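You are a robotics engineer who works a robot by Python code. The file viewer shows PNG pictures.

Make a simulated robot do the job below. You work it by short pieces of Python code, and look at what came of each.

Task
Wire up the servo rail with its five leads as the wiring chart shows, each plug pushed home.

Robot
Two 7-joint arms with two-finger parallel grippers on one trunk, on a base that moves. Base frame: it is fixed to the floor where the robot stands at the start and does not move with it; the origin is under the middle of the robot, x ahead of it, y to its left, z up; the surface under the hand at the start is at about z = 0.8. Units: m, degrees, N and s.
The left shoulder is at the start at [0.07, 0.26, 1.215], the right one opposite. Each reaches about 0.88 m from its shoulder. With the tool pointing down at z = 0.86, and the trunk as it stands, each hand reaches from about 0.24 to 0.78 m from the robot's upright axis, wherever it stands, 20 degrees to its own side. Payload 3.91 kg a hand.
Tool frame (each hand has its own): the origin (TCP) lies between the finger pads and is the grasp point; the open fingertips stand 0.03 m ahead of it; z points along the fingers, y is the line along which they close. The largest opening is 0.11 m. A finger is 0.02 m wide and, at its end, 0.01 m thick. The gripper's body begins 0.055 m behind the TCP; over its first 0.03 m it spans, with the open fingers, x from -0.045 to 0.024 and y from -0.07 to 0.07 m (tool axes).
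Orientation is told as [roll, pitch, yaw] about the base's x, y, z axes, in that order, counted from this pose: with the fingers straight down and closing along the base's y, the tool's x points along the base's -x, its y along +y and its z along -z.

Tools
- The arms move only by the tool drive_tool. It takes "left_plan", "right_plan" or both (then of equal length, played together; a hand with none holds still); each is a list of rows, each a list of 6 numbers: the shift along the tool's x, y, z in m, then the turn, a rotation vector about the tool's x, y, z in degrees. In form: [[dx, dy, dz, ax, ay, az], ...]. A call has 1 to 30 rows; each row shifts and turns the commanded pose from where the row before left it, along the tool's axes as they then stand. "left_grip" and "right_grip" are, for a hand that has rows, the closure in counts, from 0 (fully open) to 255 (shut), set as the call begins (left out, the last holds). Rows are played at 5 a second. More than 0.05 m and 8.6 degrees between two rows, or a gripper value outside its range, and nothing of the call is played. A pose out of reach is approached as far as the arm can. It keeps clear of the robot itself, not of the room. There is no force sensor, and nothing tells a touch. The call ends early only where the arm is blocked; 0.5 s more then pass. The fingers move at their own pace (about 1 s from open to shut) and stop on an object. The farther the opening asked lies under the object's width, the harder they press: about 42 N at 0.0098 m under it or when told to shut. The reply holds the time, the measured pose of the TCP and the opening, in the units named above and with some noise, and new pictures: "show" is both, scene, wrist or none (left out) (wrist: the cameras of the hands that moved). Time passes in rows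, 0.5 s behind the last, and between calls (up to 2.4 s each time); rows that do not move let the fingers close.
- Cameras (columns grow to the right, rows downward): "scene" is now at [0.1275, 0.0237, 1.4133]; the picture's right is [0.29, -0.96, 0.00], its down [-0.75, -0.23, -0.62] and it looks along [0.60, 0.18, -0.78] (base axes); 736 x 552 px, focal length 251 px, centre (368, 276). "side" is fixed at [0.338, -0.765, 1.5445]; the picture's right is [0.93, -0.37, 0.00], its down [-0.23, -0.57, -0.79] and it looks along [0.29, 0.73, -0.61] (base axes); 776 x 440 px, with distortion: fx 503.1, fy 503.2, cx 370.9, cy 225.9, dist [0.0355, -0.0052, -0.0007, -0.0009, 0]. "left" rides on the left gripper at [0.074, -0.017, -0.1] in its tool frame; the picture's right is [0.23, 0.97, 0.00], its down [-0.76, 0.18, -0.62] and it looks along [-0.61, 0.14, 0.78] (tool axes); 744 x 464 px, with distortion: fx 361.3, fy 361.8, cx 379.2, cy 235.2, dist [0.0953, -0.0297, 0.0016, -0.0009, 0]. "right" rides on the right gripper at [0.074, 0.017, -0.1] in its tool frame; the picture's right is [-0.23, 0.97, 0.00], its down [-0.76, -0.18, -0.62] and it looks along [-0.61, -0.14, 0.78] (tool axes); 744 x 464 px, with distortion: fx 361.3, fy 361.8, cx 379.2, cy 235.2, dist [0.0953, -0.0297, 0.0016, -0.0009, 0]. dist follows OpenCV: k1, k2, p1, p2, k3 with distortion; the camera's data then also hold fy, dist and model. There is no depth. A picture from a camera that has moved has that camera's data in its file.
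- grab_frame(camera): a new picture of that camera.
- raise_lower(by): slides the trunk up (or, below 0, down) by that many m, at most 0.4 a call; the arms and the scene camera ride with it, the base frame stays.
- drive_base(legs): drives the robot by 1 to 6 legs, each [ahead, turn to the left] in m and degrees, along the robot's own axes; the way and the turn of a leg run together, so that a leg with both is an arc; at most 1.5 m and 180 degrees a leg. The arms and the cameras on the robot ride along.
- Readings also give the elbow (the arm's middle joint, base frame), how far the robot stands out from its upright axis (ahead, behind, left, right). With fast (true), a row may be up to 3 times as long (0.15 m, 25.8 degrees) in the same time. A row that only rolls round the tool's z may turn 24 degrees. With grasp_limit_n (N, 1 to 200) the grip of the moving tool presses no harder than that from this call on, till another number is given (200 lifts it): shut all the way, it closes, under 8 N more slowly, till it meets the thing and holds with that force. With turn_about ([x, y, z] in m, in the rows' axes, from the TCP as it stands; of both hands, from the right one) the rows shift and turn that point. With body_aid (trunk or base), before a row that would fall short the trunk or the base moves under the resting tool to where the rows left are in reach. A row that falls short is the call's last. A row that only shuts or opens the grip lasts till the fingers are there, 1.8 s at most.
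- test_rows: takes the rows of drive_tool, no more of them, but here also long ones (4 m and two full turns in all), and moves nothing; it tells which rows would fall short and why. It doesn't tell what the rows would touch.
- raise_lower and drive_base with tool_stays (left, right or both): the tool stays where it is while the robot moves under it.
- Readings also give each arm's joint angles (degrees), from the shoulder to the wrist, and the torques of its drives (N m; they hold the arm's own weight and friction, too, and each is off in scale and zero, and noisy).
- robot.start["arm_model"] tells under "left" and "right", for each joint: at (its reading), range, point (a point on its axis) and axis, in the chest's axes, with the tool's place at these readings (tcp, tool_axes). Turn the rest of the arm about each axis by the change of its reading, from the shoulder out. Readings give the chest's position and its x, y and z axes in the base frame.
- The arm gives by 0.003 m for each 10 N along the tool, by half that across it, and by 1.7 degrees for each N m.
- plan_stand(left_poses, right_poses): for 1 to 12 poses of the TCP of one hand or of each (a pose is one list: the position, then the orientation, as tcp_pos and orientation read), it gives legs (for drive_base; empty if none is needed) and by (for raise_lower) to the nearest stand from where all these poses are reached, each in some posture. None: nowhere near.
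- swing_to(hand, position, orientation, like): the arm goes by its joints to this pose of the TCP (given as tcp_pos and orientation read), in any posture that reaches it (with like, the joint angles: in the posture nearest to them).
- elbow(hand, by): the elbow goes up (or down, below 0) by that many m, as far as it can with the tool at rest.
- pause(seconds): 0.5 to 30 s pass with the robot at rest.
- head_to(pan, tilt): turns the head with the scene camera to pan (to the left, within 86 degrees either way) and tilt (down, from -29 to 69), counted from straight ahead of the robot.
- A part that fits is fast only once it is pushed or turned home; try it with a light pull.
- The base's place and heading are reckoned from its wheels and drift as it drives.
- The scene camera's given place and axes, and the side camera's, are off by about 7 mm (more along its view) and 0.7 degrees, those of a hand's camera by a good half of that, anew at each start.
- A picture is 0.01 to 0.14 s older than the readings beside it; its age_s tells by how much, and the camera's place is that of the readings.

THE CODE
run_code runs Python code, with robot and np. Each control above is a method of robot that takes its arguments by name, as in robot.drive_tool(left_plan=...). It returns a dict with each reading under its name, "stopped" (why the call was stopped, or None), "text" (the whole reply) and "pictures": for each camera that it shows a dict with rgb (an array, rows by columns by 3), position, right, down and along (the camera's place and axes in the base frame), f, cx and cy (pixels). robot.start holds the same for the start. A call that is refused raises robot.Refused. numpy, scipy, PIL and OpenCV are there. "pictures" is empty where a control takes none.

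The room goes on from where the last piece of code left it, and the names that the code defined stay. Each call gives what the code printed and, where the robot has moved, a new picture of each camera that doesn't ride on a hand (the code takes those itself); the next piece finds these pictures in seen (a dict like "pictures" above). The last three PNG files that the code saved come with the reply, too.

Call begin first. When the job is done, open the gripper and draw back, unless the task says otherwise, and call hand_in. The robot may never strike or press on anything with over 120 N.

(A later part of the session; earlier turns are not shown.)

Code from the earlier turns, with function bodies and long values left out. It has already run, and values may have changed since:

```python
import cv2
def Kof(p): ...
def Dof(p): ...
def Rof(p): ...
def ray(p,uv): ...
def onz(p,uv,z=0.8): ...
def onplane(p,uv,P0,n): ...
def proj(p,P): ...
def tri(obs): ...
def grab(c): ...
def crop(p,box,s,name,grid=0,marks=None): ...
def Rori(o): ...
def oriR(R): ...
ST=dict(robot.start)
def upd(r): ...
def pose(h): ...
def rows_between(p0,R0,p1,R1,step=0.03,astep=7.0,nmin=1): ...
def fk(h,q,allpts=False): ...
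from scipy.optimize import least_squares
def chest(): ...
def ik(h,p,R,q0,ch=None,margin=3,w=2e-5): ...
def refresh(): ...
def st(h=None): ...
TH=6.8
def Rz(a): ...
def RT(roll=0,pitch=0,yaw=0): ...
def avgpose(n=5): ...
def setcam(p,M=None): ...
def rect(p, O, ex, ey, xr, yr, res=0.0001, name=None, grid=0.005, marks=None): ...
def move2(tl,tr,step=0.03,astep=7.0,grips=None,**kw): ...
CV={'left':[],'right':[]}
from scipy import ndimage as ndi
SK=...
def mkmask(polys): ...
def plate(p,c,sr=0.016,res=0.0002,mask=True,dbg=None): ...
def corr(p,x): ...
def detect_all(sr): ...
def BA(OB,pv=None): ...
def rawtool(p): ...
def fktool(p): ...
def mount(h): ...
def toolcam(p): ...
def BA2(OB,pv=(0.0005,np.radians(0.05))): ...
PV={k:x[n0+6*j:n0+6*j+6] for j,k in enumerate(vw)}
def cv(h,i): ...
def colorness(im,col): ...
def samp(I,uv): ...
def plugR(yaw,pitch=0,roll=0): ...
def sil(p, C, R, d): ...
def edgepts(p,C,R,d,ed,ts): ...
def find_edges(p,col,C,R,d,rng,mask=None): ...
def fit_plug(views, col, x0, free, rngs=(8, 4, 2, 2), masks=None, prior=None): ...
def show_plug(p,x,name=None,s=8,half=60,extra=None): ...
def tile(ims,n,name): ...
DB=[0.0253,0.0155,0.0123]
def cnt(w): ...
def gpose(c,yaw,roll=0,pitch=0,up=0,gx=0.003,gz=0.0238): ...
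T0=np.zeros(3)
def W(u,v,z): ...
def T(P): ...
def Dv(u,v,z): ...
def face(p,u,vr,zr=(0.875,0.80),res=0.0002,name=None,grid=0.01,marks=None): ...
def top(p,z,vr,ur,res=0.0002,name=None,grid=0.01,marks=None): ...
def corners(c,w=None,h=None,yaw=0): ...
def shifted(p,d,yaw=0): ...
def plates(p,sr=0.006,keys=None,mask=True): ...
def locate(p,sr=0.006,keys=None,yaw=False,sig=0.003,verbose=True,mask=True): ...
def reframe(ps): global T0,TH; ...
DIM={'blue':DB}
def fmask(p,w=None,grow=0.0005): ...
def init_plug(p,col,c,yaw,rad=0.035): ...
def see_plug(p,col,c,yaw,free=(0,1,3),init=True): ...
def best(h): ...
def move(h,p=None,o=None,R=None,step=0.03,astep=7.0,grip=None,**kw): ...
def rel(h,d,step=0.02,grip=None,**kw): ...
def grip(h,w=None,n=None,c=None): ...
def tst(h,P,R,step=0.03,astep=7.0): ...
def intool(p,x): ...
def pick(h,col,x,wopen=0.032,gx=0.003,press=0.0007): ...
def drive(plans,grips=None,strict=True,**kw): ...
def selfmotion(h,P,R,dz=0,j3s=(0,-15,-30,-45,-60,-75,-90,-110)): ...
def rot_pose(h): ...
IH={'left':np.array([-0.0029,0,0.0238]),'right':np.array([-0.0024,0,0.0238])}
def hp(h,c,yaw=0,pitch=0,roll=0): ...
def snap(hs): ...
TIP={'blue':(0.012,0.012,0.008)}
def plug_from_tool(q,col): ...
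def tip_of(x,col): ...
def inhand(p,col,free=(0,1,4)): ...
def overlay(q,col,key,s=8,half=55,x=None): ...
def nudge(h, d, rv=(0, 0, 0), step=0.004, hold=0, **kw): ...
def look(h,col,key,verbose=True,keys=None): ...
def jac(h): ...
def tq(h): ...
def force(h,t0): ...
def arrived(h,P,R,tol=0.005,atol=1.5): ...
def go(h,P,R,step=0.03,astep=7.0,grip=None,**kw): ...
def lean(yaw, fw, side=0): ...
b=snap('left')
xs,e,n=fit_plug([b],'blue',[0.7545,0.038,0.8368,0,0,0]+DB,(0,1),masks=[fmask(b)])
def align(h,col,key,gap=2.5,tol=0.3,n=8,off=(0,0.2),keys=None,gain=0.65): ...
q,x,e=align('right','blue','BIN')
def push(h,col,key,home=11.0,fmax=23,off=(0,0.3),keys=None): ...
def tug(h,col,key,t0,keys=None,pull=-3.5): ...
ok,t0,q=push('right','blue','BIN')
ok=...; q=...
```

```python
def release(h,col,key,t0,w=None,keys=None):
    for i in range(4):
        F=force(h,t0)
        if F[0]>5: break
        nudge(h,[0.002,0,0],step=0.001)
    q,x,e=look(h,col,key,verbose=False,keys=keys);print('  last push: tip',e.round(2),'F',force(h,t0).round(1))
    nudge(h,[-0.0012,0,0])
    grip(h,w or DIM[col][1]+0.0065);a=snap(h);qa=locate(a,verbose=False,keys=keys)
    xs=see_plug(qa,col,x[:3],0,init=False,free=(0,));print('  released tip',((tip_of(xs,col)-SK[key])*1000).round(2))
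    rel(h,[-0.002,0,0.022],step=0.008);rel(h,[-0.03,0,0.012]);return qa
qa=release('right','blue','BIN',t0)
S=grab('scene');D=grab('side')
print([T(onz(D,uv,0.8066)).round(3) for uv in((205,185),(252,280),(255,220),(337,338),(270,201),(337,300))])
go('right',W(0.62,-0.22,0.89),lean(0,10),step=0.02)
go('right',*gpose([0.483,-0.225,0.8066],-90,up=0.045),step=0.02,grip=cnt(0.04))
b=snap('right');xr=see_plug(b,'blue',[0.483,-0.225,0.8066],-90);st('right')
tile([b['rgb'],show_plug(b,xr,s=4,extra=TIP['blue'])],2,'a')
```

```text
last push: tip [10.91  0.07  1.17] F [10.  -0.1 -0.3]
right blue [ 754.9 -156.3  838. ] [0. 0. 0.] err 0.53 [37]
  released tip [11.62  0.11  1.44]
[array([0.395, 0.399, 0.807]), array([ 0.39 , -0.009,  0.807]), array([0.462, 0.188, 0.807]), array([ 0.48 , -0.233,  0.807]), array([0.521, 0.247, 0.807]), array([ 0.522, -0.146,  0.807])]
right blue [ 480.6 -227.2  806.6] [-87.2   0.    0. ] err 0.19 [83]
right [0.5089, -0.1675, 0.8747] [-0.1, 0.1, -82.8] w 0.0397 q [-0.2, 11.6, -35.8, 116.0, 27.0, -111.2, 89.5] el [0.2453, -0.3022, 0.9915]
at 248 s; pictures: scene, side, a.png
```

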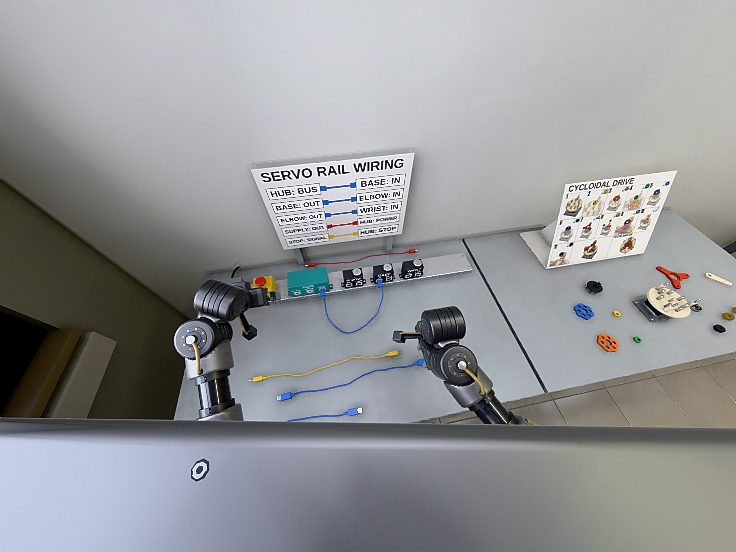

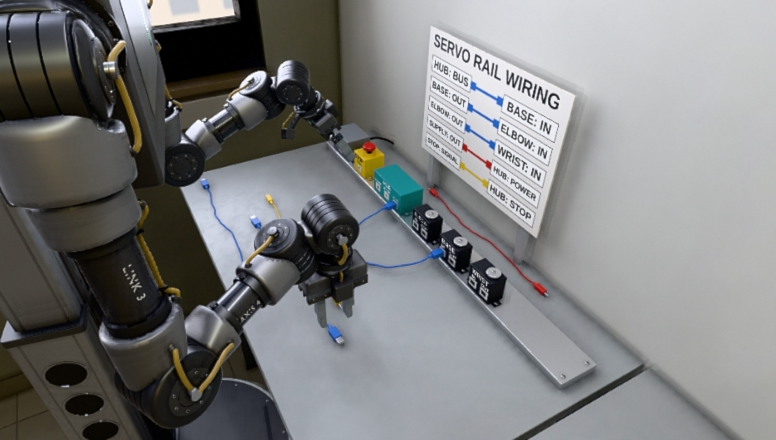

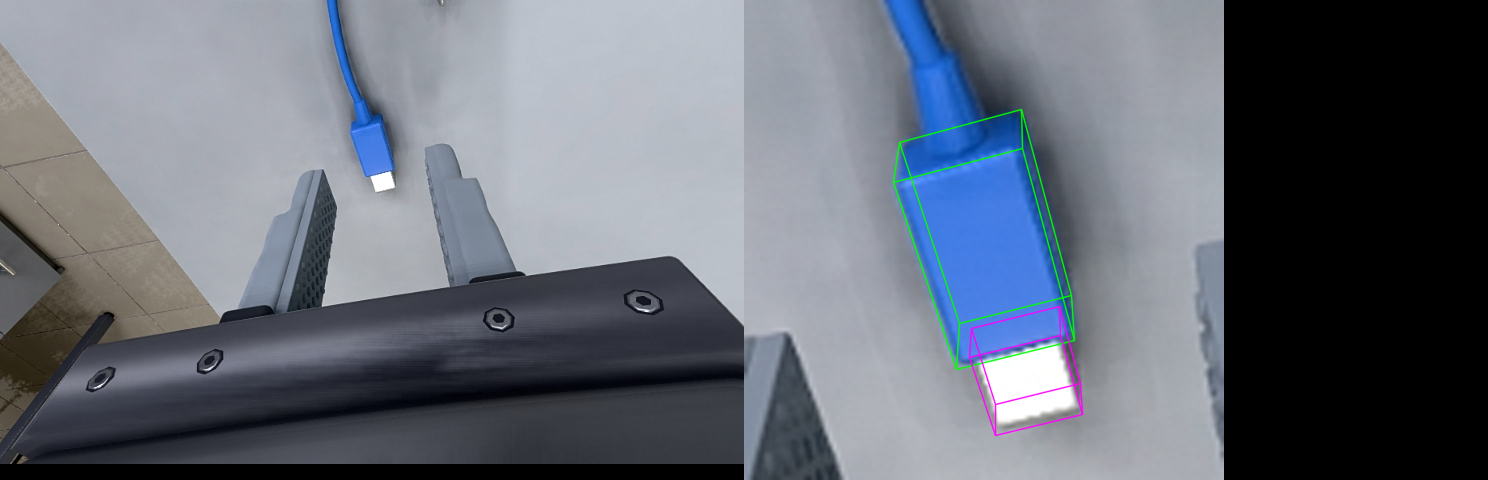

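```python
r=upd(robot.raise_lower(by=0.06));print(ST['trunk travel left (down, up)'])
for up in(0.045,0):
    print(ik('left',*gpose([0.462,0.188,0.8066],90,up=up),np.array([0,10,-20,110,0,-100,100.])))
go('left',W(0.60,0.22,0.93),lean(45,15),step=0.02,astep=5,grip=cnt(0.04));st('left')
go('left',*gpose([0.462,0.188,0.8066],90,up=0.04),step=0.015,astep=5);st('left')
a=snap('left');xl=see_plug(a,'blue',[0.462,0.188,0.8066],90)
tile([a['rgb'],show_plug(a,xl,s=4,extra=TIP['blue'])],2,'a')
```

```text
[-0.935, 0.005]
(array([-24.764 ,   6.7715, -12.526 , 120.2266,   9.549 , -94.686 , 105.8571]), np.float64(4.091238835622183e-06))
(array([-24.6185,   4.0711,  -9.8307, 111.5423,   7.3812, -86.5851, 104.4388]), np.float64(5.852832912962951e-06))
left [0.5704, 0.2867, 0.9287] [-10.8, -10.6, 53.1] w 0.0396 q [-11.0, -4.9, 14.0, 119.5, -22.6, -92.8, 63.9] el [0.2246, 0.2514, 1.0498]
left [0.4386, 0.2385, 0.8696] [-0.2, -0.1, 96.8] w 0.0396 q [-25.7, 0.6, -2.3, 119.2, -10.5, -93.3, 114.0] el [0.1308, 0.2875, 1.071]
left blue [459.9 167.4 806.6] [93.4  0.   0. ] err 0.13 [82]
at 255 s; pictures: scene, side, a.png
```

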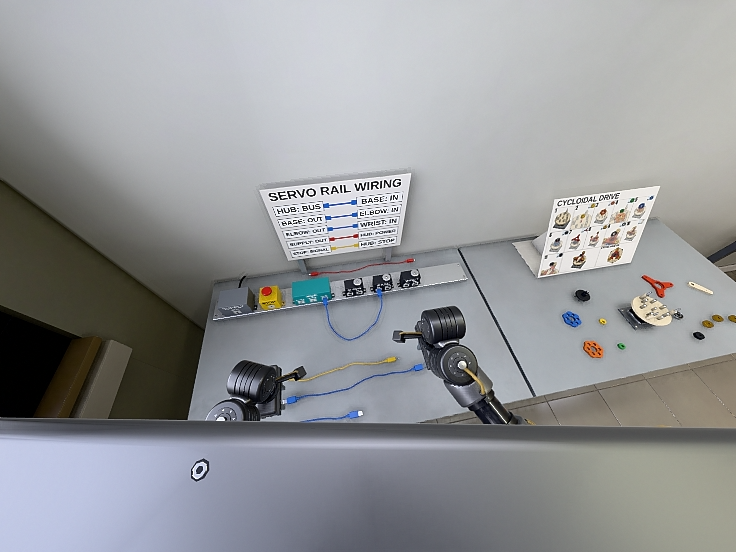

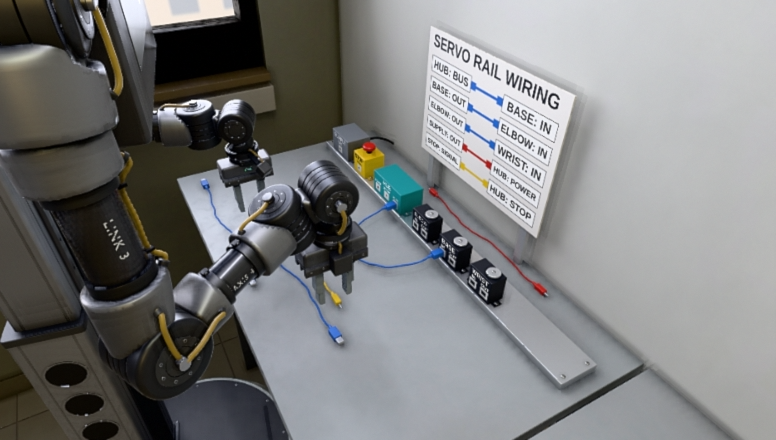

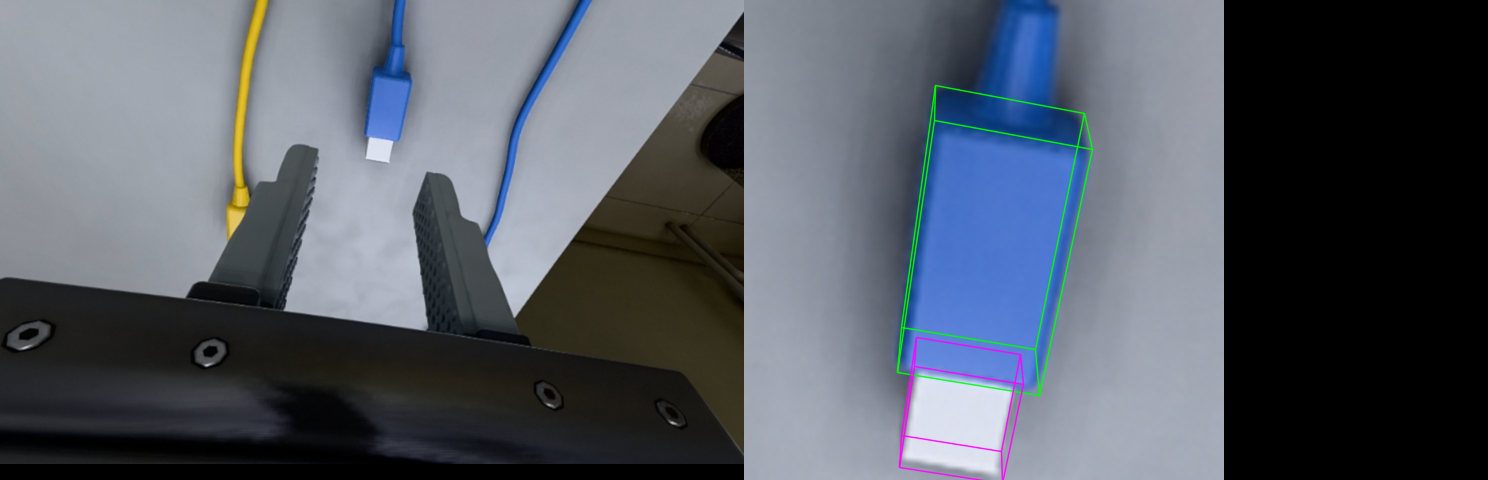

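```python
def setIH(h,p,col,z):
    IH[h]=np.array([-0.003,0,z]);x0=plug_from_tool(p,col)
    # slide along the plug's axis only
    best_=None
    xx,e,n=fit_plug([p],col,x0,(0,1),masks=[fmask(p)],rngs=(5,2,2));C,A=intool(p,xx)
    IH[h][0]=C[0];print(h,'IH',IH[h]*1000,e,n)
xl,PL=pick('left','blue',xl,press=0.0012)
xr,PR=pick('right','blue',xr,press=0.0012)
setIH('left',PL[3],'blue',0.0242);setIH('right',PR[3],'blue',0.0244)
tile([overlay(PL[3],'blue',None,5,60),overlay(PR[3],'blue',None,5,60)],2,'a')
```

```text
left blue [459.6 166.8 806.6] [93.9  0.   0. ] err 0.23 [83]
left blue [459.7 167.2 806.6] [94.  0.  0.] err 0.27 [83]
 in tool [-0.0042  0.0006  0.0266] [-0.1418  0.2403  0.2349]
left blue [460.4 166.4 806.6] [93.9  0.   0. ] err 0.3 [83]
 in tool [-0.0034  0.0005  0.0238] [ 0.383   0.0323 -0.3482] tcp [0.461  0.1631 0.8304]
left blue [460.  168.  804.5] [93.2  0.   0. ] err 0.07 [82]
 in tool, z free [-0.005   0.0008  0.026 ] [ 0.3825  0.0371 -1.0655]
 width 0.0148 tcp [0.458  0.1633 0.8301]
right blue [ 480.4 -227.4  806.6] [-87.1   0.    0. ] err 0.23 [83]
right blue [ 480.6 -227.7  806.6] [-87.1   0.    0. ] err 0.19 [83]
 in tool [-0.0016 -0.0001  0.027 ] [-0.1498 -0.34   -0.1208]
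right blue [ 480.9 -227.8  806.6] [-87.3   0.    0. ] err 0.22 [83]
 in tool [-0.0026  0.0003  0.024 ] [ 0.0067  0.1572 -0.2641] tcp [ 0.4805 -0.2251  0.8306]
right blue [ 480.4 -230.2  803.4] [-86.4   0.    0. ] err 0.11 [82]
 in tool, z free [-0.005  -0.0004  0.0272] [0.009  0.1571 0.5747]
 width 0.0147 tcp [ 0.4803 -0.2253  0.8305]
left IH [-3.7835  0.     24.2   ] 0.05698372217210462 [10]
right IH [-2.8526  0.     24.4   ] 0.016524879015632044 [5]
at 267 s; pictures: scene, side, a.png
```

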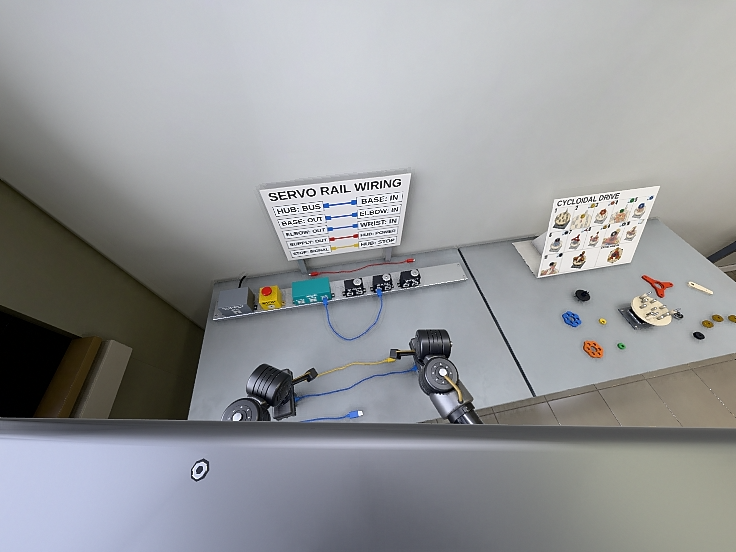

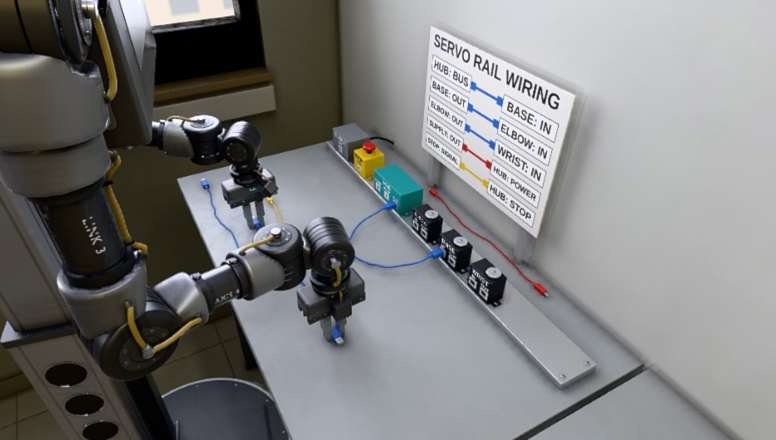

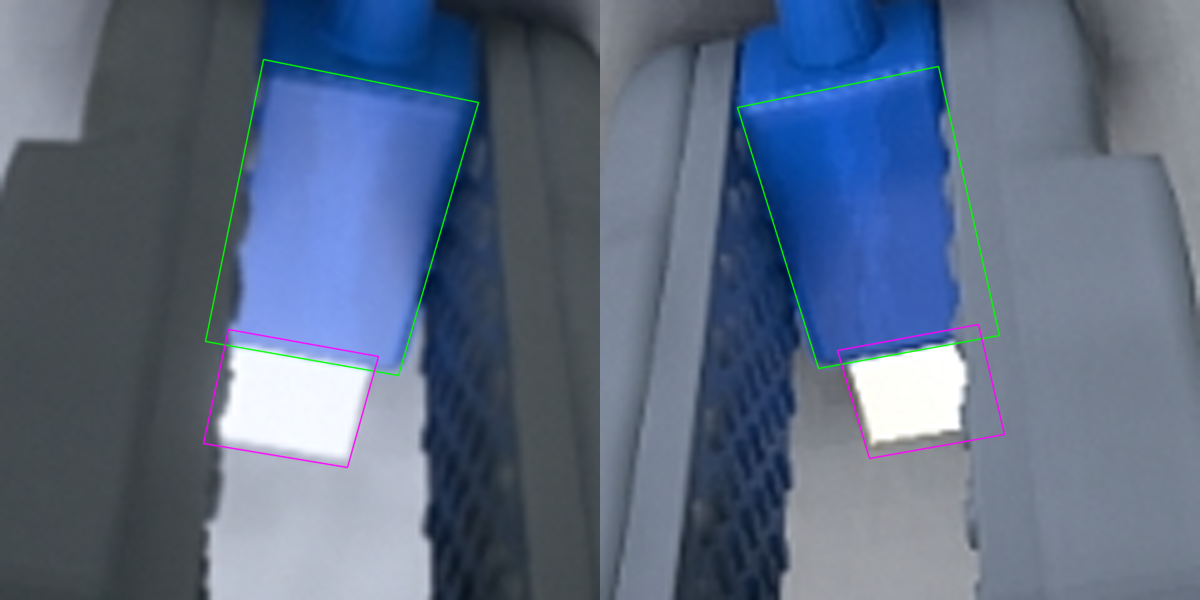

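```python
def hl(h,c,yaw,fw=0,side=0):
    R=lean(yaw,fw,side);return W(*c)-R@IH[h],R
def go2(tl,tr,step=0.02,astep=5,**kw):
    for f in (1,0.5):
        n=min(30,max(len(rows_between(*best(h),*t,step*f,astep*f)) for h,t in(('left',tl),('right',tr))))
        pl={h:rows_between(*best(h),*t,1,180,nmin=n) for h,t in(('left',tl),('right',tr))}
        t=robot.test_rows(left_plan=pl['left'],right_plan=pl['right'])['text']
        if t=='every row is in reach': break
    else: raise RuntimeError(t)
    drive(pl,**kw);arrived('left',*tl);arrived('right',*tr)
go2(hl('left',[0.46,0.163,0.885],90,5),hl('right',[0.48,-0.223,0.885],-90,5),step=0.015)
D1=grab('side')
go2(hl('left',[0.66,0.13,0.89],80,8),hl('right',[0.66,-0.245,0.89],-80,8))
D2=grab('side')
go2(hl('left',[0.68,0.10,0.875],40,5),hl('right',[0.69,-0.215,0.87],-40,5))
go2(hl('left',[0.70,0.07,0.87],5,0),hl('right',[0.71,-0.195,0.855],0,0));st()
tile([D1['rgb'],D2['rgb']],2,'a')
```

```text
left [0.6844, 0.1497, 0.8931] [0.1, 0.1, 11.9] w 0.0147 q [15.2, -5.7, -0.9, 82.5, -34.4, -99.5, 52.7] el [0.3967, 0.226, 1.0723]
right [0.7261, -0.111, 0.8776] [-0.2, 0.1, 7.0] w 0.0147 q [27.6, -7.9, -15.8, 59.9, -13.2, -88.6, 19.3] el [0.4302, -0.1983, 1.1073]
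at 276 s; pictures: scene, side, a.png
```

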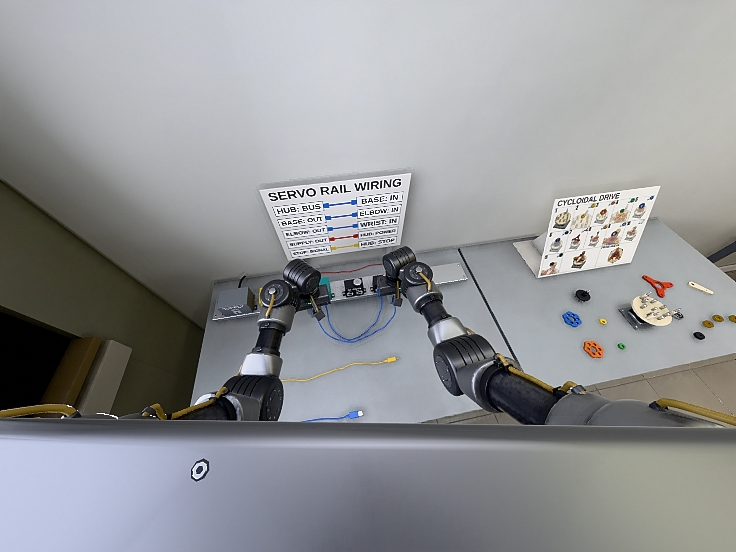

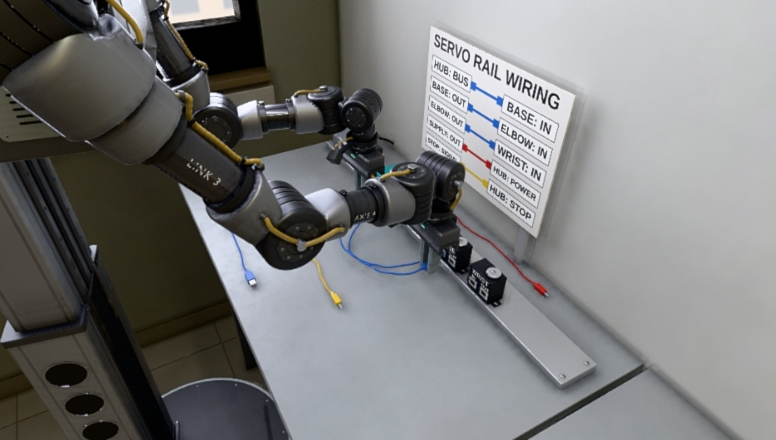

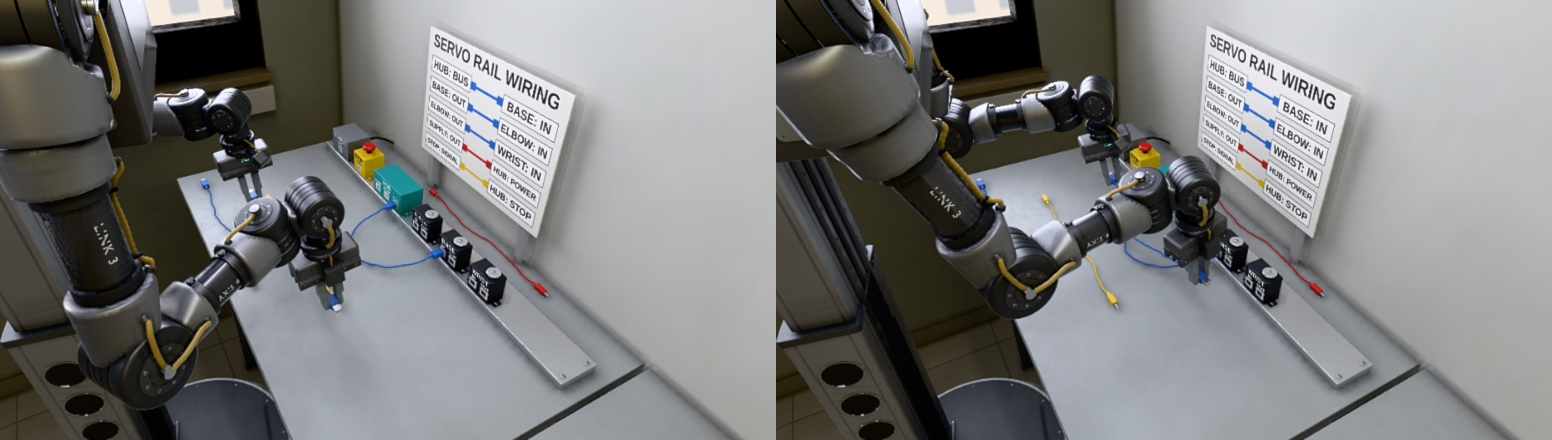

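```python
LRES=0.00015;LV=0.0135;LZ=(0.0215,0.0068)
def lum(im): 
    f=im.astype(np.float32);return f.min(2)*0.5+f.mean(2)*0.5
def lumk(im,k):
    f=im.astype(np.float32)
    return (f[...,0]+f[...,1])/2 if k=='SIG' else (f[...,0] if k in('POW','HST','BUS') else f.mean(2))
def lpatch(p,k,pad=0.0,mask=None,dv=0,dz=0):
    u,v,z=SK[k];v+=dv;z+=dz;vr=(v+LV+pad,v-LV-pad+1e-7);zr=(z+LZ[0]+pad,z+LZ[1]-pad+1e-7)
    im=face(p,u,vr,zr,LRES,grid=0)
    m=dict(p);mm=np.where(mask>0,0,255).astype(np.uint8);mm[:3]=0;mm[-3:]=0;mm[:,:3]=0;mm[:,-3:]=0;m['rgb']=mm
    ok=face(m,u,vr,zr,LRES,grid=0)>250
    return lumk(im,k),ok
# templates from the calibration views (their own frame: TH 6.8, no offset)
_TH,_T0=TH,T0;TH,T0=6.8,np.zeros(3);TPL={};ims=[]
OM={h:fmask(CV[h][0],0.11,grow=0.002) for h in CV}
for k in SK:
    acc=[]
    for (h,i) in PV:
        q=cv(h,i);d=(W(*SK[k])-q['position'])@Rof(q)
        if d[2]<0.03 or abs(d[0]/d[2])>1.0: continue
        g,ok=lpatch(q,k,0,OM[h])
        if ok.all():
            t=T(q['position'])-SK[k];w=(abs(t[0])/np.linalg.norm(t))/d[2]**2
            acc.append((w,(g-g.mean())/g.std()))
    acc.sort(key=lambda a:-a[0]);acc=acc[:5]
    TPL[k]=(sum(w*g for w,g in acc)/sum(w for w,g in acc)).astype(np.float32);print(k,len(acc),end='; ')
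    ims.append(np.repeat(np.clip(TPL[k]*60+110,0,255).astype(np.uint8)[...,None],3,2))
TH,T0=_TH,_T0;tile(ims,6,'b')
def labels(p,sr=0.003,keys=None):
    n=int(round(sr/LRES));ob={};m=fmask(p,grow=0.001)|cv2.dilate(((colorness(p['rgb'],'red')>60)&(colorness(p['rgb'],'yellow')<70)|((colorness(p['rgb'],'blue')>60)&(p['rgb'][...,2].astype(int)-p['rgb'][...,1]>40))).astype(np.uint8),np.ones((3,3),np.uint8))
    for k in (keys or SK):
        d=(W(*SK[k])-p['position'])@Rof(p)
        if d[2]<0.03 or abs(d[0]/d[2])>1.15 or abs(d[1]/d[2])>0.7: continue
        g,ok=lpatch(p,k,n*LRES,m);t=TPL[k];H,Wd=t.shape;g=g[:H+2*n,:Wd+2*n];ok=ok[:H+2*n,:Wd+2*n].astype(np.float32)
        if ok.mean()<0.3: continue
        g=g*ok;one=np.ones_like(t);cc=lambda a,b:cv2.matchTemplate(a,b,cv2.TM_CCORR).astype(float)
        N=cc(ok,one)+1e-6;Sg=cc(g,one);Sgg=cc(g*g,one);St=cc(ok,t);Stt=cc(ok,t*t);Sgt=cc(g,t)
        sc=(Sgt-Sg*St/N)/np.sqrt(np.clip((Sgg-Sg**2/N)*(Stt-St**2/N),1e-6,None));sc[N<0.35*t.size]=-1
        y,x=np.unravel_index(sc.argmax(),sc.shape)
        if sc.max()<0.8 or not(0<y<sc.shape[0]-1 and 0<x<sc.shape[1]-1): continue
        sub=lambda a,b,c:0.5*(a-c)/(a-2*b+c)
        if min(sc[y,x-1],sc[y,x+1],sc[y-1,x],sc[y+1,x])<0: continue
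        X=x+sub(*sc[y,x-1:x+2])-n;Y=y+sub(*sc[y-1:y+2,x])-n
        w=ok[y:y+H,x:x+Wd]*np.hypot(*np.gradient(t));cy,cx=ndi.center_of_mass(w)
        c=np.array(SK[k])+[0,LV-cx*LRES,LZ[0]-cy*LRES]
        ob[k]=(c,proj(p,W(*(c+[0,-X*LRES,-Y*LRES]))),sc.max(),N[y,x]/t.size)
    return ob
USED={'BUS','BIN'}
def locate(p,sr=0.005,keys=None,yaw=False,sig=0.002,verbose=True,useplates=True,uselabels=True):
    ob=plates(p,sr,[k for k in (keys or SK) if k not in USED]) if useplates else {}
    q=p;y0=np.zeros(4)
    for it in range(2):
        lb=labels(q,0.004 if it==0 else 0.002,keys) if uselabels else {}
        if not ob and not lb: print('nothing to locate by');return None
        def f(y):
            q=shifted(p,y[:3]/1000,y[3])
            return np.concatenate([(proj(q,corners(SK[k]))-uv).ravel()/0.35 for k,uv in ob.items()]+[(proj(q,W(*c))-uv)/(0.2/min(1,fr)**2) for k,(c,uv,s_,fr) in lb.items()]+[y[:3]/1000/sig,[y[3]/(2 if yaw else 0.05)]])
        s=least_squares(f,y0);s=least_squares(f,s.x,loss='cauchy',f_scale=2);y0=s.x;q=shifted(p,s.x[:3]/1000,s.x[3])
    res={k:round(float(np.sqrt(((proj(q,corners(SK[k]))-uv)**2).mean())),2) for k,uv in ob.items()}
    res.update({k.lower():round(float(np.linalg.norm(proj(q,W(*c))-uv)),2) for k,(c,uv,s_,fr) in lb.items()})
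    if verbose: print(p['hand'],'shift(uvz mm)',(Rz(TH).T@s.x[:3]).round(2),'yaw',s.x[3].round(2),res)
    q['d']=s.x[:3]/1000;q['dyaw']=s.x[3];q['res']=res
    return q
r=upd(robot.raise_lower(by=-0.04,tool_stays='both'))
go('right',*hp('right',[0.728,SK['BOUT'][1],0.85]),step=0.01)
go('right',*hp('right',[0.732,SK['BOUT'][1],0.837]),step=0.006)
b=snap('right');locate(b,uselabels=False);locate(b,useplates=False);q=locate(b)
tile([overlay(q,'blue','BOUT',4,60),b['rgb']],2,'a')
```

```text
SUP 1; SIG 5; POW 3; HST 1; BUS 1; EIN 2; EOUT 4; BIN 5; BOUT 5; WIN 2; WOUT 1; right shift(uvz mm) [-0.35  1.82 -0.38] yaw -0.05 {'EOUT': 0.1, 'WIN': 0.3, 'WOUT': 0.25}
right shift(uvz mm) [-0.39  1.76 -0.34] yaw -0.03 {'eout': 0.13, 'bin': 0.17, 'win': 0.48, 'wout': 0.38}
right shift(uvz mm) [-0.36  1.82 -0.38] yaw -0.05 {'EOUT': 0.1, 'WIN': 0.27, 'WOUT': 0.28, 'eout': 0.07, 'bin': 0.29, 'win': 0.52, 'wout': 0.26}
at 279 s; pictures: scene, side, b.png, a.png
```

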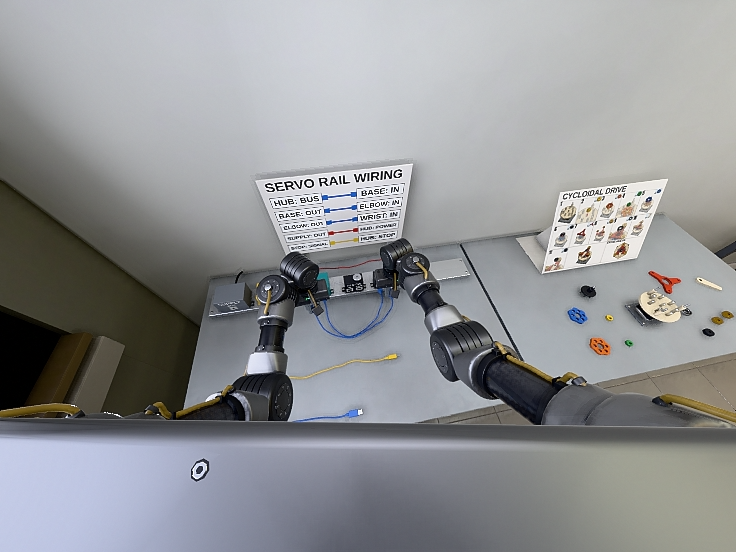

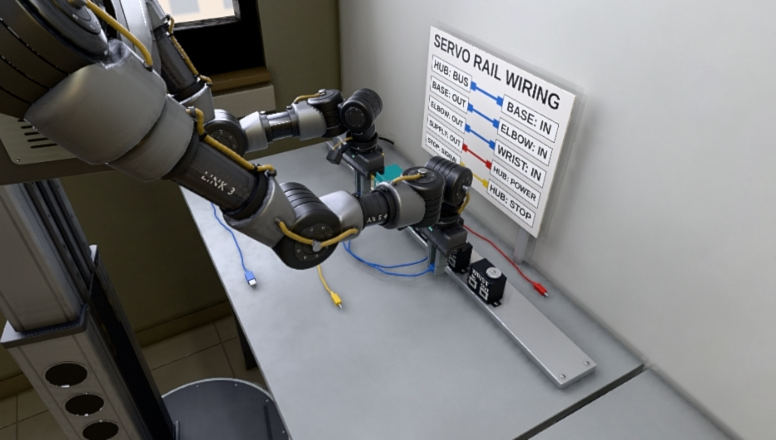

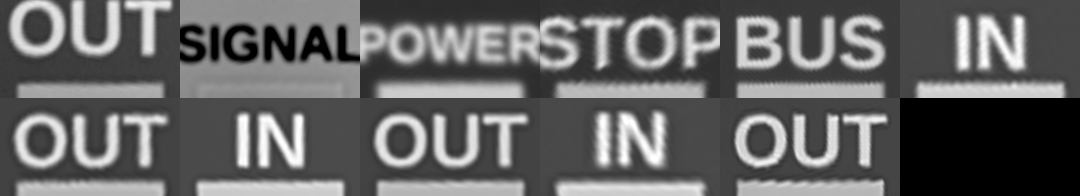

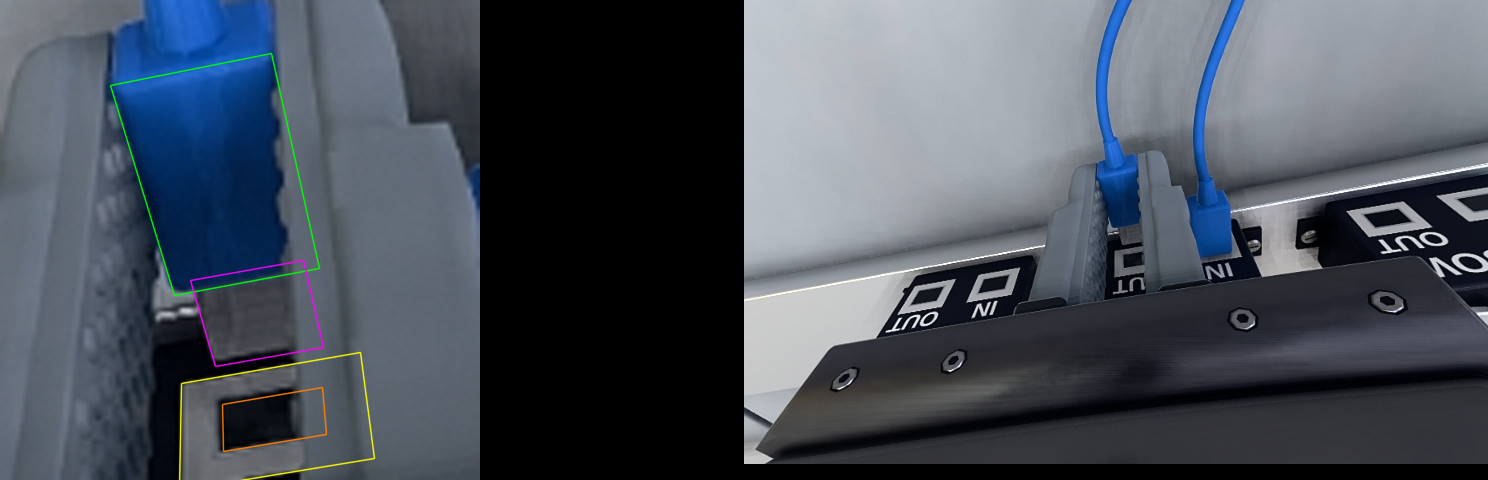

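```python
def plug_in(h,col,key,off=(0,0.2),home=11.2,**kw):
    q,x,e=align(h,col,key,off=off);ims=[overlay(q,col,key,4,60)]
    if np.abs(e[1:]-off).max()>0.7: raise RuntimeError('not lined up')
    ok,t0,q=push(h,col,key,home=home,off=off,**kw);ims.append(overlay(q,col,key,4,60));tile(ims,3,'a')
    if not ok: print('NOT HOME');return False,t0
    ok,q,x=tug(h,col,key,t0)
    if not ok: print('DID NOT HOLD');return False,t0
    USED.add(key);qa=release(h,col,key,t0);ims.append(overlay(qa,col,key,4,60));tile(ims,3,'a');return True,t0
ok,t0=plug_in('right','blue','BOUT',off=(0.1,0.3))
```

```text
BOUT tip [-11.98   1.73  -0.76] ypr [0.3  0.05 0.25] w 0.0147 shift [-0.4  1.9 -0.4] {'EOUT': 0.1, 'WIN': 0.27, 'WOUT': 0.27, 'eout': 0.08, 'bin': 0.3, 'win': 0.53, 'wout': 0.26}
BOUT tip [-3.02  0.91 -0.55] ypr [-0.12  0.08  0.36] w 0.0147 shift [ 0.3  1.  -0.1] {'EOUT': 0.12, 'WIN': 0.26, 'WOUT': 0.19, 'eout': 0.02, 'bin': 0.11, 'win': 0.45, 'wout': 0.25}
BOUT tip [-2.04 -0.18  0.28] ypr [-0.21  0.11 -0.22] w 0.0147 shift [ 0.4  0.4 -0.2] {'EOUT': 0.07, 'WIN': 0.28, 'WOUT': 0.25, 'eout': 0.02, 'bin': 0.27, 'win': 0.53, 'wout': 0.33}
BOUT tip [-0.41  0.49  1.36] F [-0.1 -0.3 -0.5] pitch 0.14
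BOUT tip [ 0.75 -0.44  0.16] F [ 2.  -1.1  1.3] pitch 0.3
BOUT tip [ 2.08 -0.02  0.11] F [ 2.6 -1.9  0.2] pitch 0.26
BOUT tip [ 4.89 -0.06  0.13] F [ 3.4 -1.5  2. ] pitch 0.46
BOUT tip [6.74 0.05 0.08] F [ 6.9 -0.4 -0. ] pitch 0.59
BOUT tip [9.72 0.1  0.1 ] F [ 6.5 -0.3  0.3] pitch 0.32
BOUT tip [11.52 -0.01  0.05] F [ 7.6 -1.   0.9] pitch 0.53
BOUT tip [11.61 -0.04  0.03] F [10.6 -1.2  0.6] pitch 0.7
BOUT tip [11.68 -0.04 -0.02] F [14.1 -2.3 -1.4] pitch 0.8
BOUT tip [11.72  0.03 -0.04] F [17.3 -3.2  0.2] pitch 1.14
BOUT tip [11.75 -0.07 -0.06] F [21.  -2.9  0.5] pitch 1.35
BOUT tip [11.79 -0.1  -0.11] F [25.3 -4.4  0.3] pitch 1.67
 in hand [-2.77  0.   24.4 ] [0. 0. 0.] 0.02 [4]
  pull: tip [11.79 -0.05 -0.07] F [17.9 -3.2 -1.2]
  pull: tip [11.73 -0.1   0.04] F [ 4.9 -1.9  1.1]
  pull: tip [11.68 -0.1   0.05] F [ 1.5 -4.3 -0.3]
  pull: tip [11.65 -0.1   0.07] F [-0.9 -3.9  1.2]
  pull: tip [11.63 -0.16  0.07] F [-2.6 -3.4  0.3]
  pull: tip [11.61 -0.17  0.08] F [-4.2 -2.7  0.8]
  held True tip [11.6  -0.09  0.02] F [ 0.7 -1.4 -0. ]
  last push: tip [11.64 -0.15 -0.01] F [ 8.6 -3.5 -0.1]
right blue [ 754.8 -190.3  836.9] [0. 0. 0.] err 0.22 [44]
  released tip [11.54 -0.15  0.25]
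at 314 s; pictures: scene, side, a.png
```

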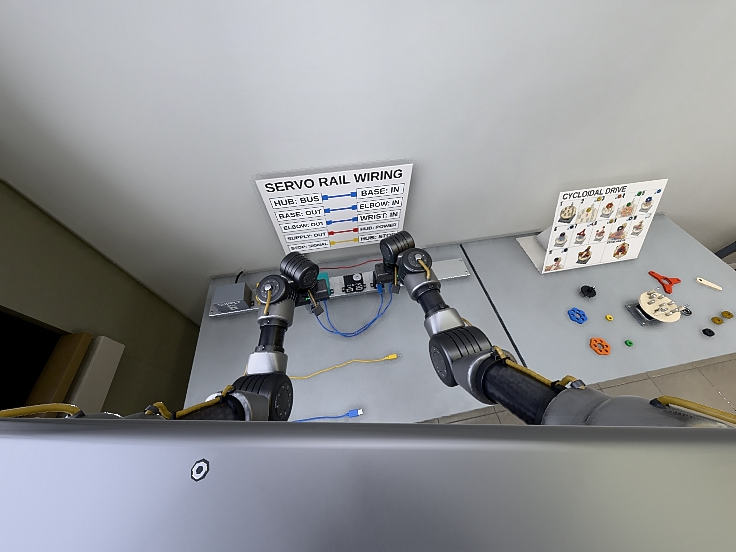

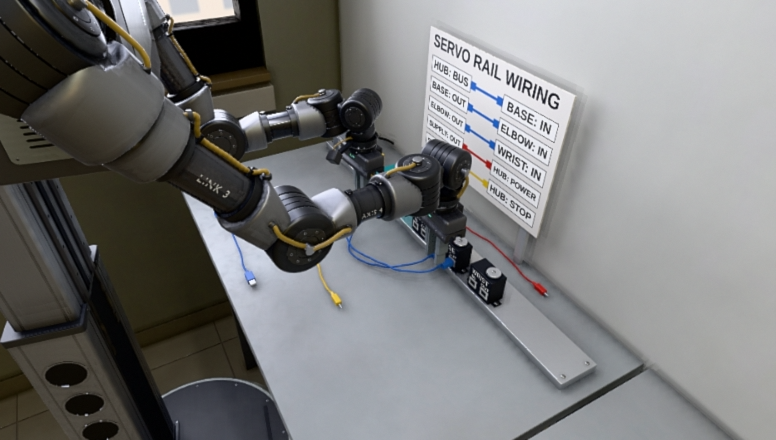

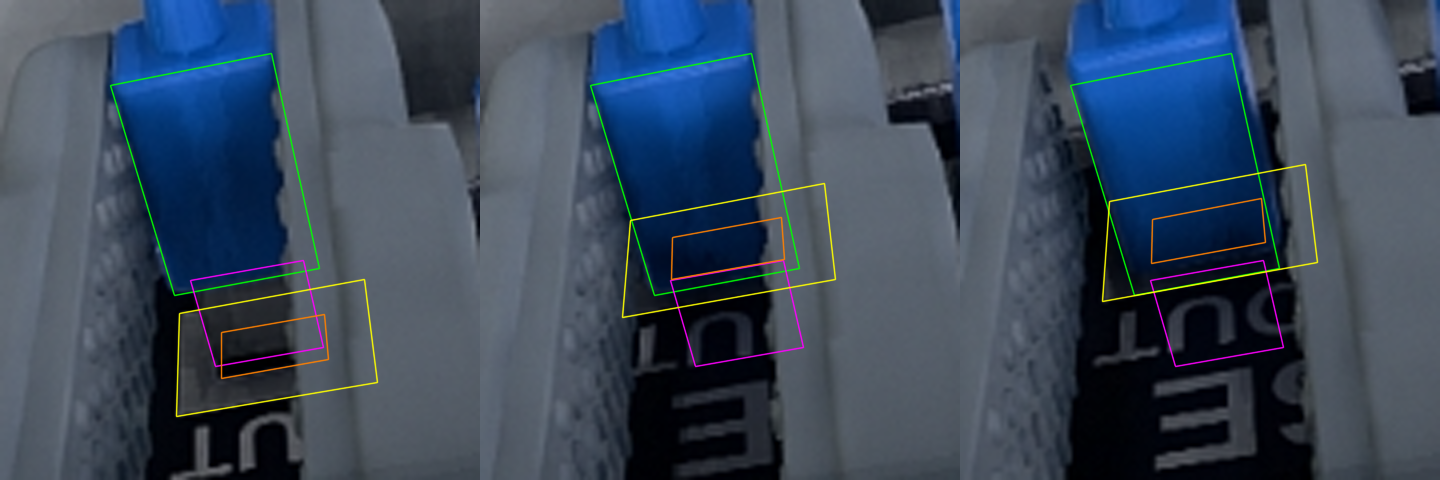

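```python
def release(h,col,key,t0,w=None,keys=None):
    for i in range(4):
        F=force(h,t0)
        if F[0]>5: break
        nudge(h,[0.002,0,0],step=0.001)
    q,x,e=look(h,col,key,verbose=False,keys=keys);F=force(h,t0);print('  last push: tip',e.round(2),'F',F.round(1))
    nudge(h,[-np.clip((F[0]-1.5)/3000,0.0005,0.003),0,0])
    grip(h,w or DIM[col][1]+0.0065);a=snap(h);qa=locate(a,verbose=False,keys=keys)
    xs=see_plug(qa,col,x[:3],0,init=False,free=(0,));print('  released tip',((tip_of(xs,col)-SK[key])*1000).round(2))
    rel(h,[-0.002,0,0.022],step=0.008);rel(h,[-0.03,0,0.012]);return qa
go('right',W(0.66,-0.36,0.90),lean(0,10),step=0.025)
for c in([0.71,-0.052,0.865],[0.755,-0.052,0.837],[0.755,-0.086,0.837]):
    t=hp('left',c);print(tst('left',*t,0.015),ik('left',*t,np.array(ST['left_joint angles']))[0].round(0))
```

```text
left hand would fall short: row 9 (row 9: the arm would meet the robot's body; short by 0.014 m and 1.0 degrees; another posture of the arm reaches the last pose; with body_aid the robot looks for a place from which the rows are in reach) [ 25. -11. -14.  69. -34. -97.  62.]
every row is in reach [ 34. -10. -17.  51. -25. -86.  56.]
every row is in reach [ 37. -13. -20.  44. -21. -82.  55.]
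at 316 s; pictures: scene, side
```

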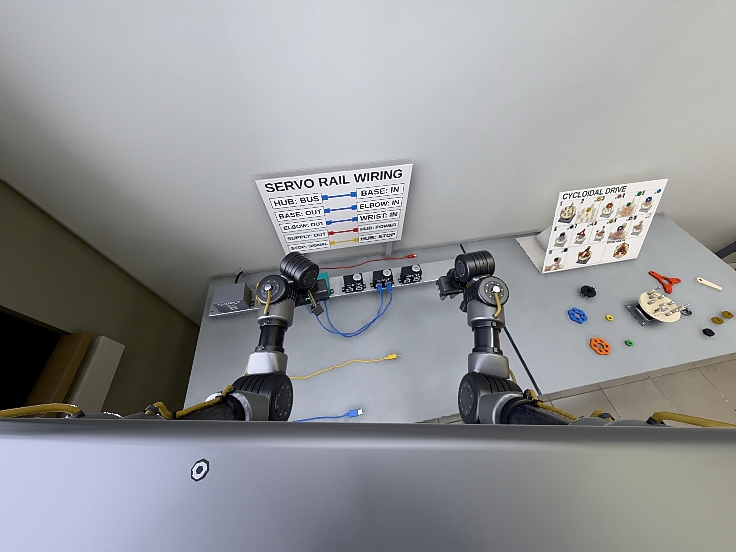

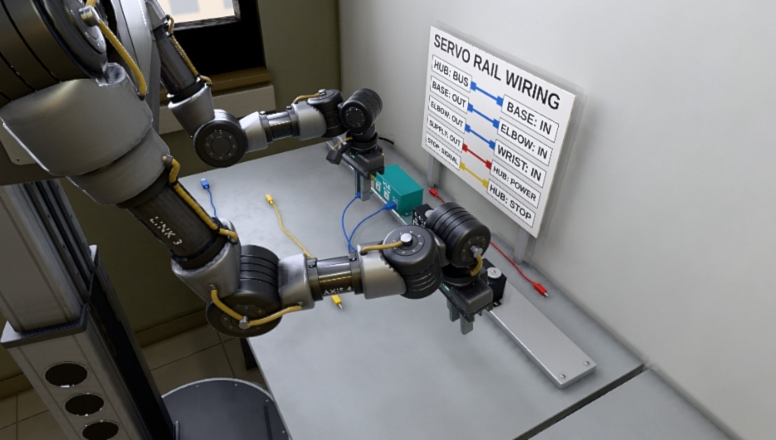

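```python
r=upd(robot.drive_base(legs=[[0,-8]],tool_stays='left'));print(ST['robot x, y, heading']);st()
go('left',*hp('left',[0.715,-0.052,0.868]),step=0.015)
go('left',*hp('left',[0.728,-0.052,0.84]),step=0.01)
a=snap('left');q=locate(a,yaw=True,sig=0.01);st('left')
tile([overlay(q,'blue','EIN',4,60),a['rgb']],2,'a')
```

```text
[0.1758, 0.0233, -12.5]
left [0.6831, 0.1496, 0.8937] [0.2, -0.2, 11.3] w 0.0147 q [11.2, -8.5, 13.9, 95.1, -38.8, -107.7, 49.1] el [0.3904, 0.1915, 1.0367]
right [0.6486, -0.3515, 0.9011] [0.2, -9.9, -1.7] w 0.0218 q [16.3, -2.9, 10.1, 88.4, -22.3, -95.2, 1.7] el [0.3255, -0.2631, 1.0435]
left shift(uvz mm) [-1.15  0.94  0.7 ] yaw 0.16 {'POW': 0.28, 'HST': 0.23, 'pow': 0.17, 'hst': 0.14, 'bus': 0.39, 'ein': 0.7, 'eout': 0.59, 'bin': 0.17}
left [0.7263, 0.032, 0.8596] [-0.1, 0.0, 6.8] w 0.0147 q [23.1, -5.7, -7.7, 69.7, -32.3, -94.0, 61.1] el [0.4633, 0.1805, 1.0629]
at 323 s; pictures: scene, side, a.png
```

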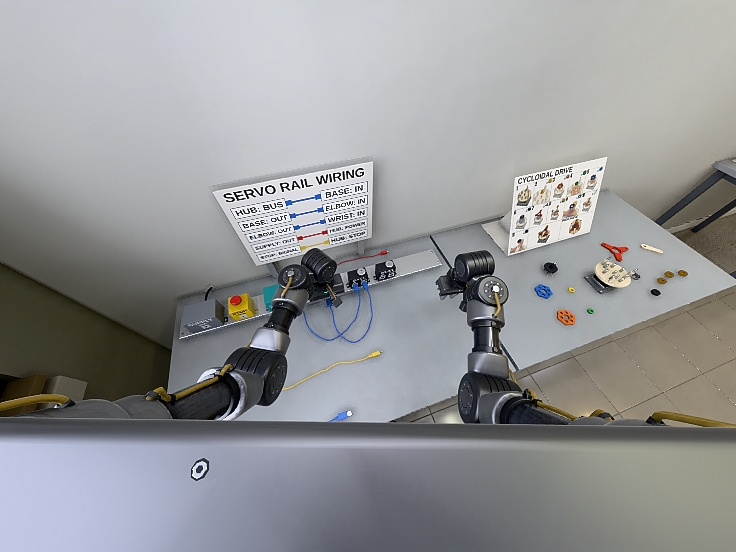

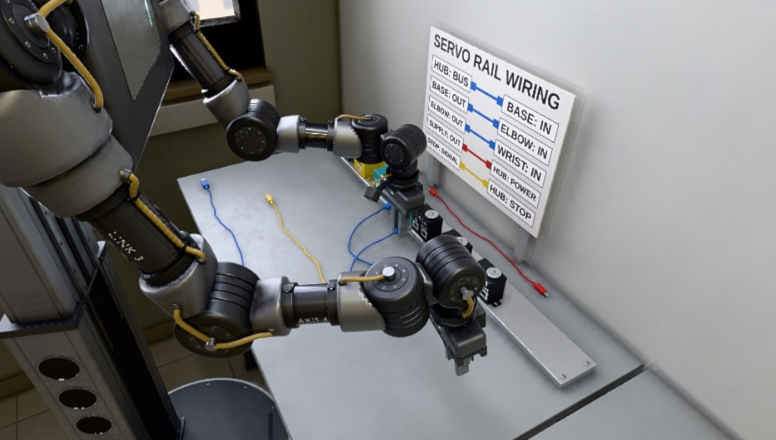

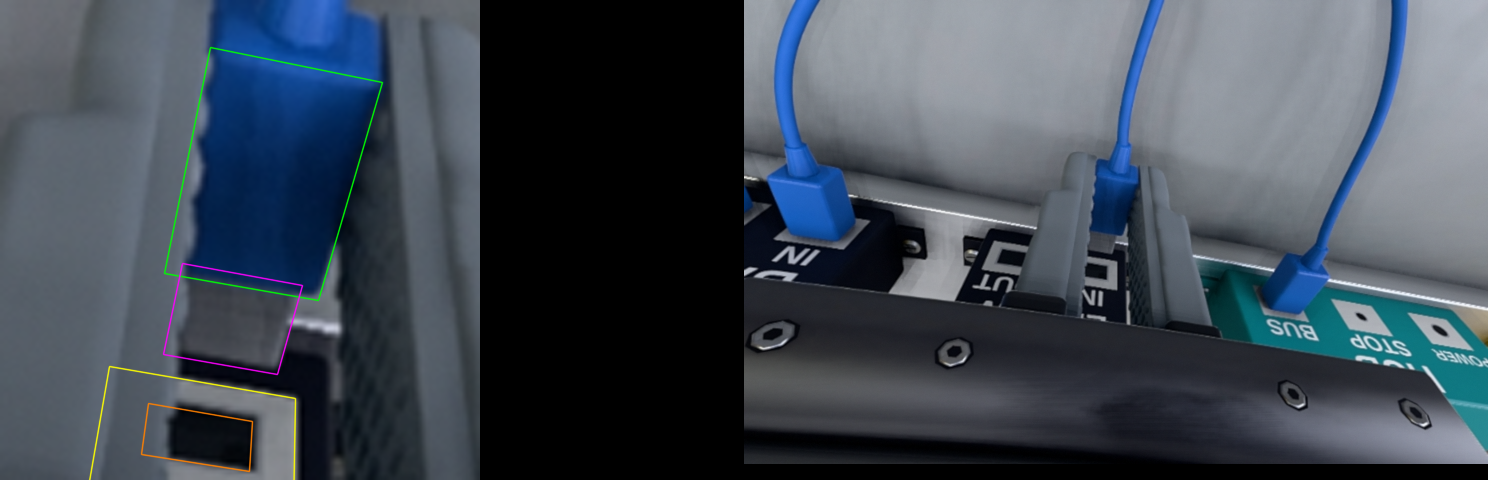

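```python
ok,t0=plug_in('left','blue','EIN',off=(-0.1,0.1))
```

```text
EIN tip [-15.04  -0.08   0.28] ypr [ 0.29 -0.1  -0.05] w 0.0147 shift [-1.2  1.   0.7] {'POW': 0.28, 'HST': 0.22, 'pow': 0.23, 'hst': 0.16, 'bus': 0.43, 'ein': 0.75, 'eout': 0.64, 'bin': 0.1}
EIN tip [-1.9   1.15 -0.2 ] ypr [-0.27  0.06 -0.12] w 0.0147 shift [-0.4  1.5  0.8] {'HST': 0.18, 'pow': 0.86, 'hst': 0.1, 'bus': 0.49, 'ein': 1.2, 'eout': 1.05, 'bin': 0.15}
EIN tip [-2.43 -0.86  0.61] ypr [-0.22  0.04 -0.05] w 0.0147 shift [-1.2  2.   0.8] {'HST': 0.23, 'pow': 0.63, 'hst': 0.14, 'bus': 0.3, 'ein': 0.8, 'eout': 0.71, 'bin': 0.07}
EIN tip [-1.94 -0.18  0.33] ypr [-0.14  0.03  0.04] w 0.0147 shift [-0.6  0.6  1.3] {'HST': 0.24, 'pow': 0.41, 'hst': 0.1, 'bus': 0.17, 'ein': 0.31, 'eout': 0.26, 'bin': 0.07}
EIN tip [-1.59  0.95  0.21] F [ 0.9  0.2 -0.3] pitch 0.06
EIN tip [ 1.18 -0.01  0.6 ] F [ 3.6 -1.2 -1.7] pitch 0.08
EIN tip [ 2.27 -0.15  0.56] F [ 6.2 -2.3 -2.7] pitch 0.2
EIN tip [ 5.12 -0.24  0.54] F [ 6.2 -0.4 -1.7] pitch 0.25
EIN tip [ 6.39 -0.14  0.55] F [10.9 -0.7 -2.5] pitch 0.44
EIN tip [10.39 -0.1   0.56] F [11.6 -1.1 -1.4] pitch 0.55
EIN tip [11.13 -0.16  0.57] F [14.5 -3.3 -2.3] pitch 0.53
EIN tip [11.16 -0.18  0.55] F [17.5 -3.9 -3.7] pitch 0.63
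EIN tip [11.24 -0.31  0.47] F [23.9 -2.6 -5.5] pitch 0.88
 in hand [-3.68 -0.   24.2 ] [0. 0. 0.] 0.08 [4]
  pull: tip [11.21 -0.18  0.57] F [12.1 -1.8  0.5]
  pull: tip [11.12  0.01  0.7 ] F [ 1.8 -3.2  1.9]
  pull: tip [11.1  -0.09  0.65] F [-2.4 -1.9  1.1]
  pull: tip [11.09 -0.09  0.66] F [-3.7 -1.3  2.4]
  held True tip [11.07 -0.08  0.64] F [-2.3  0.7  0.8]
  last push: tip [11.15 -0.18  0.56] F [10.2  1.6  0.7]
left blue [754.2 -52.3 837.5] [0. 0. 0.] err 0.39 [47]
  released tip [11.12 -0.11  0.8 ]
at 353 s; pictures: scene, side, a.png
```

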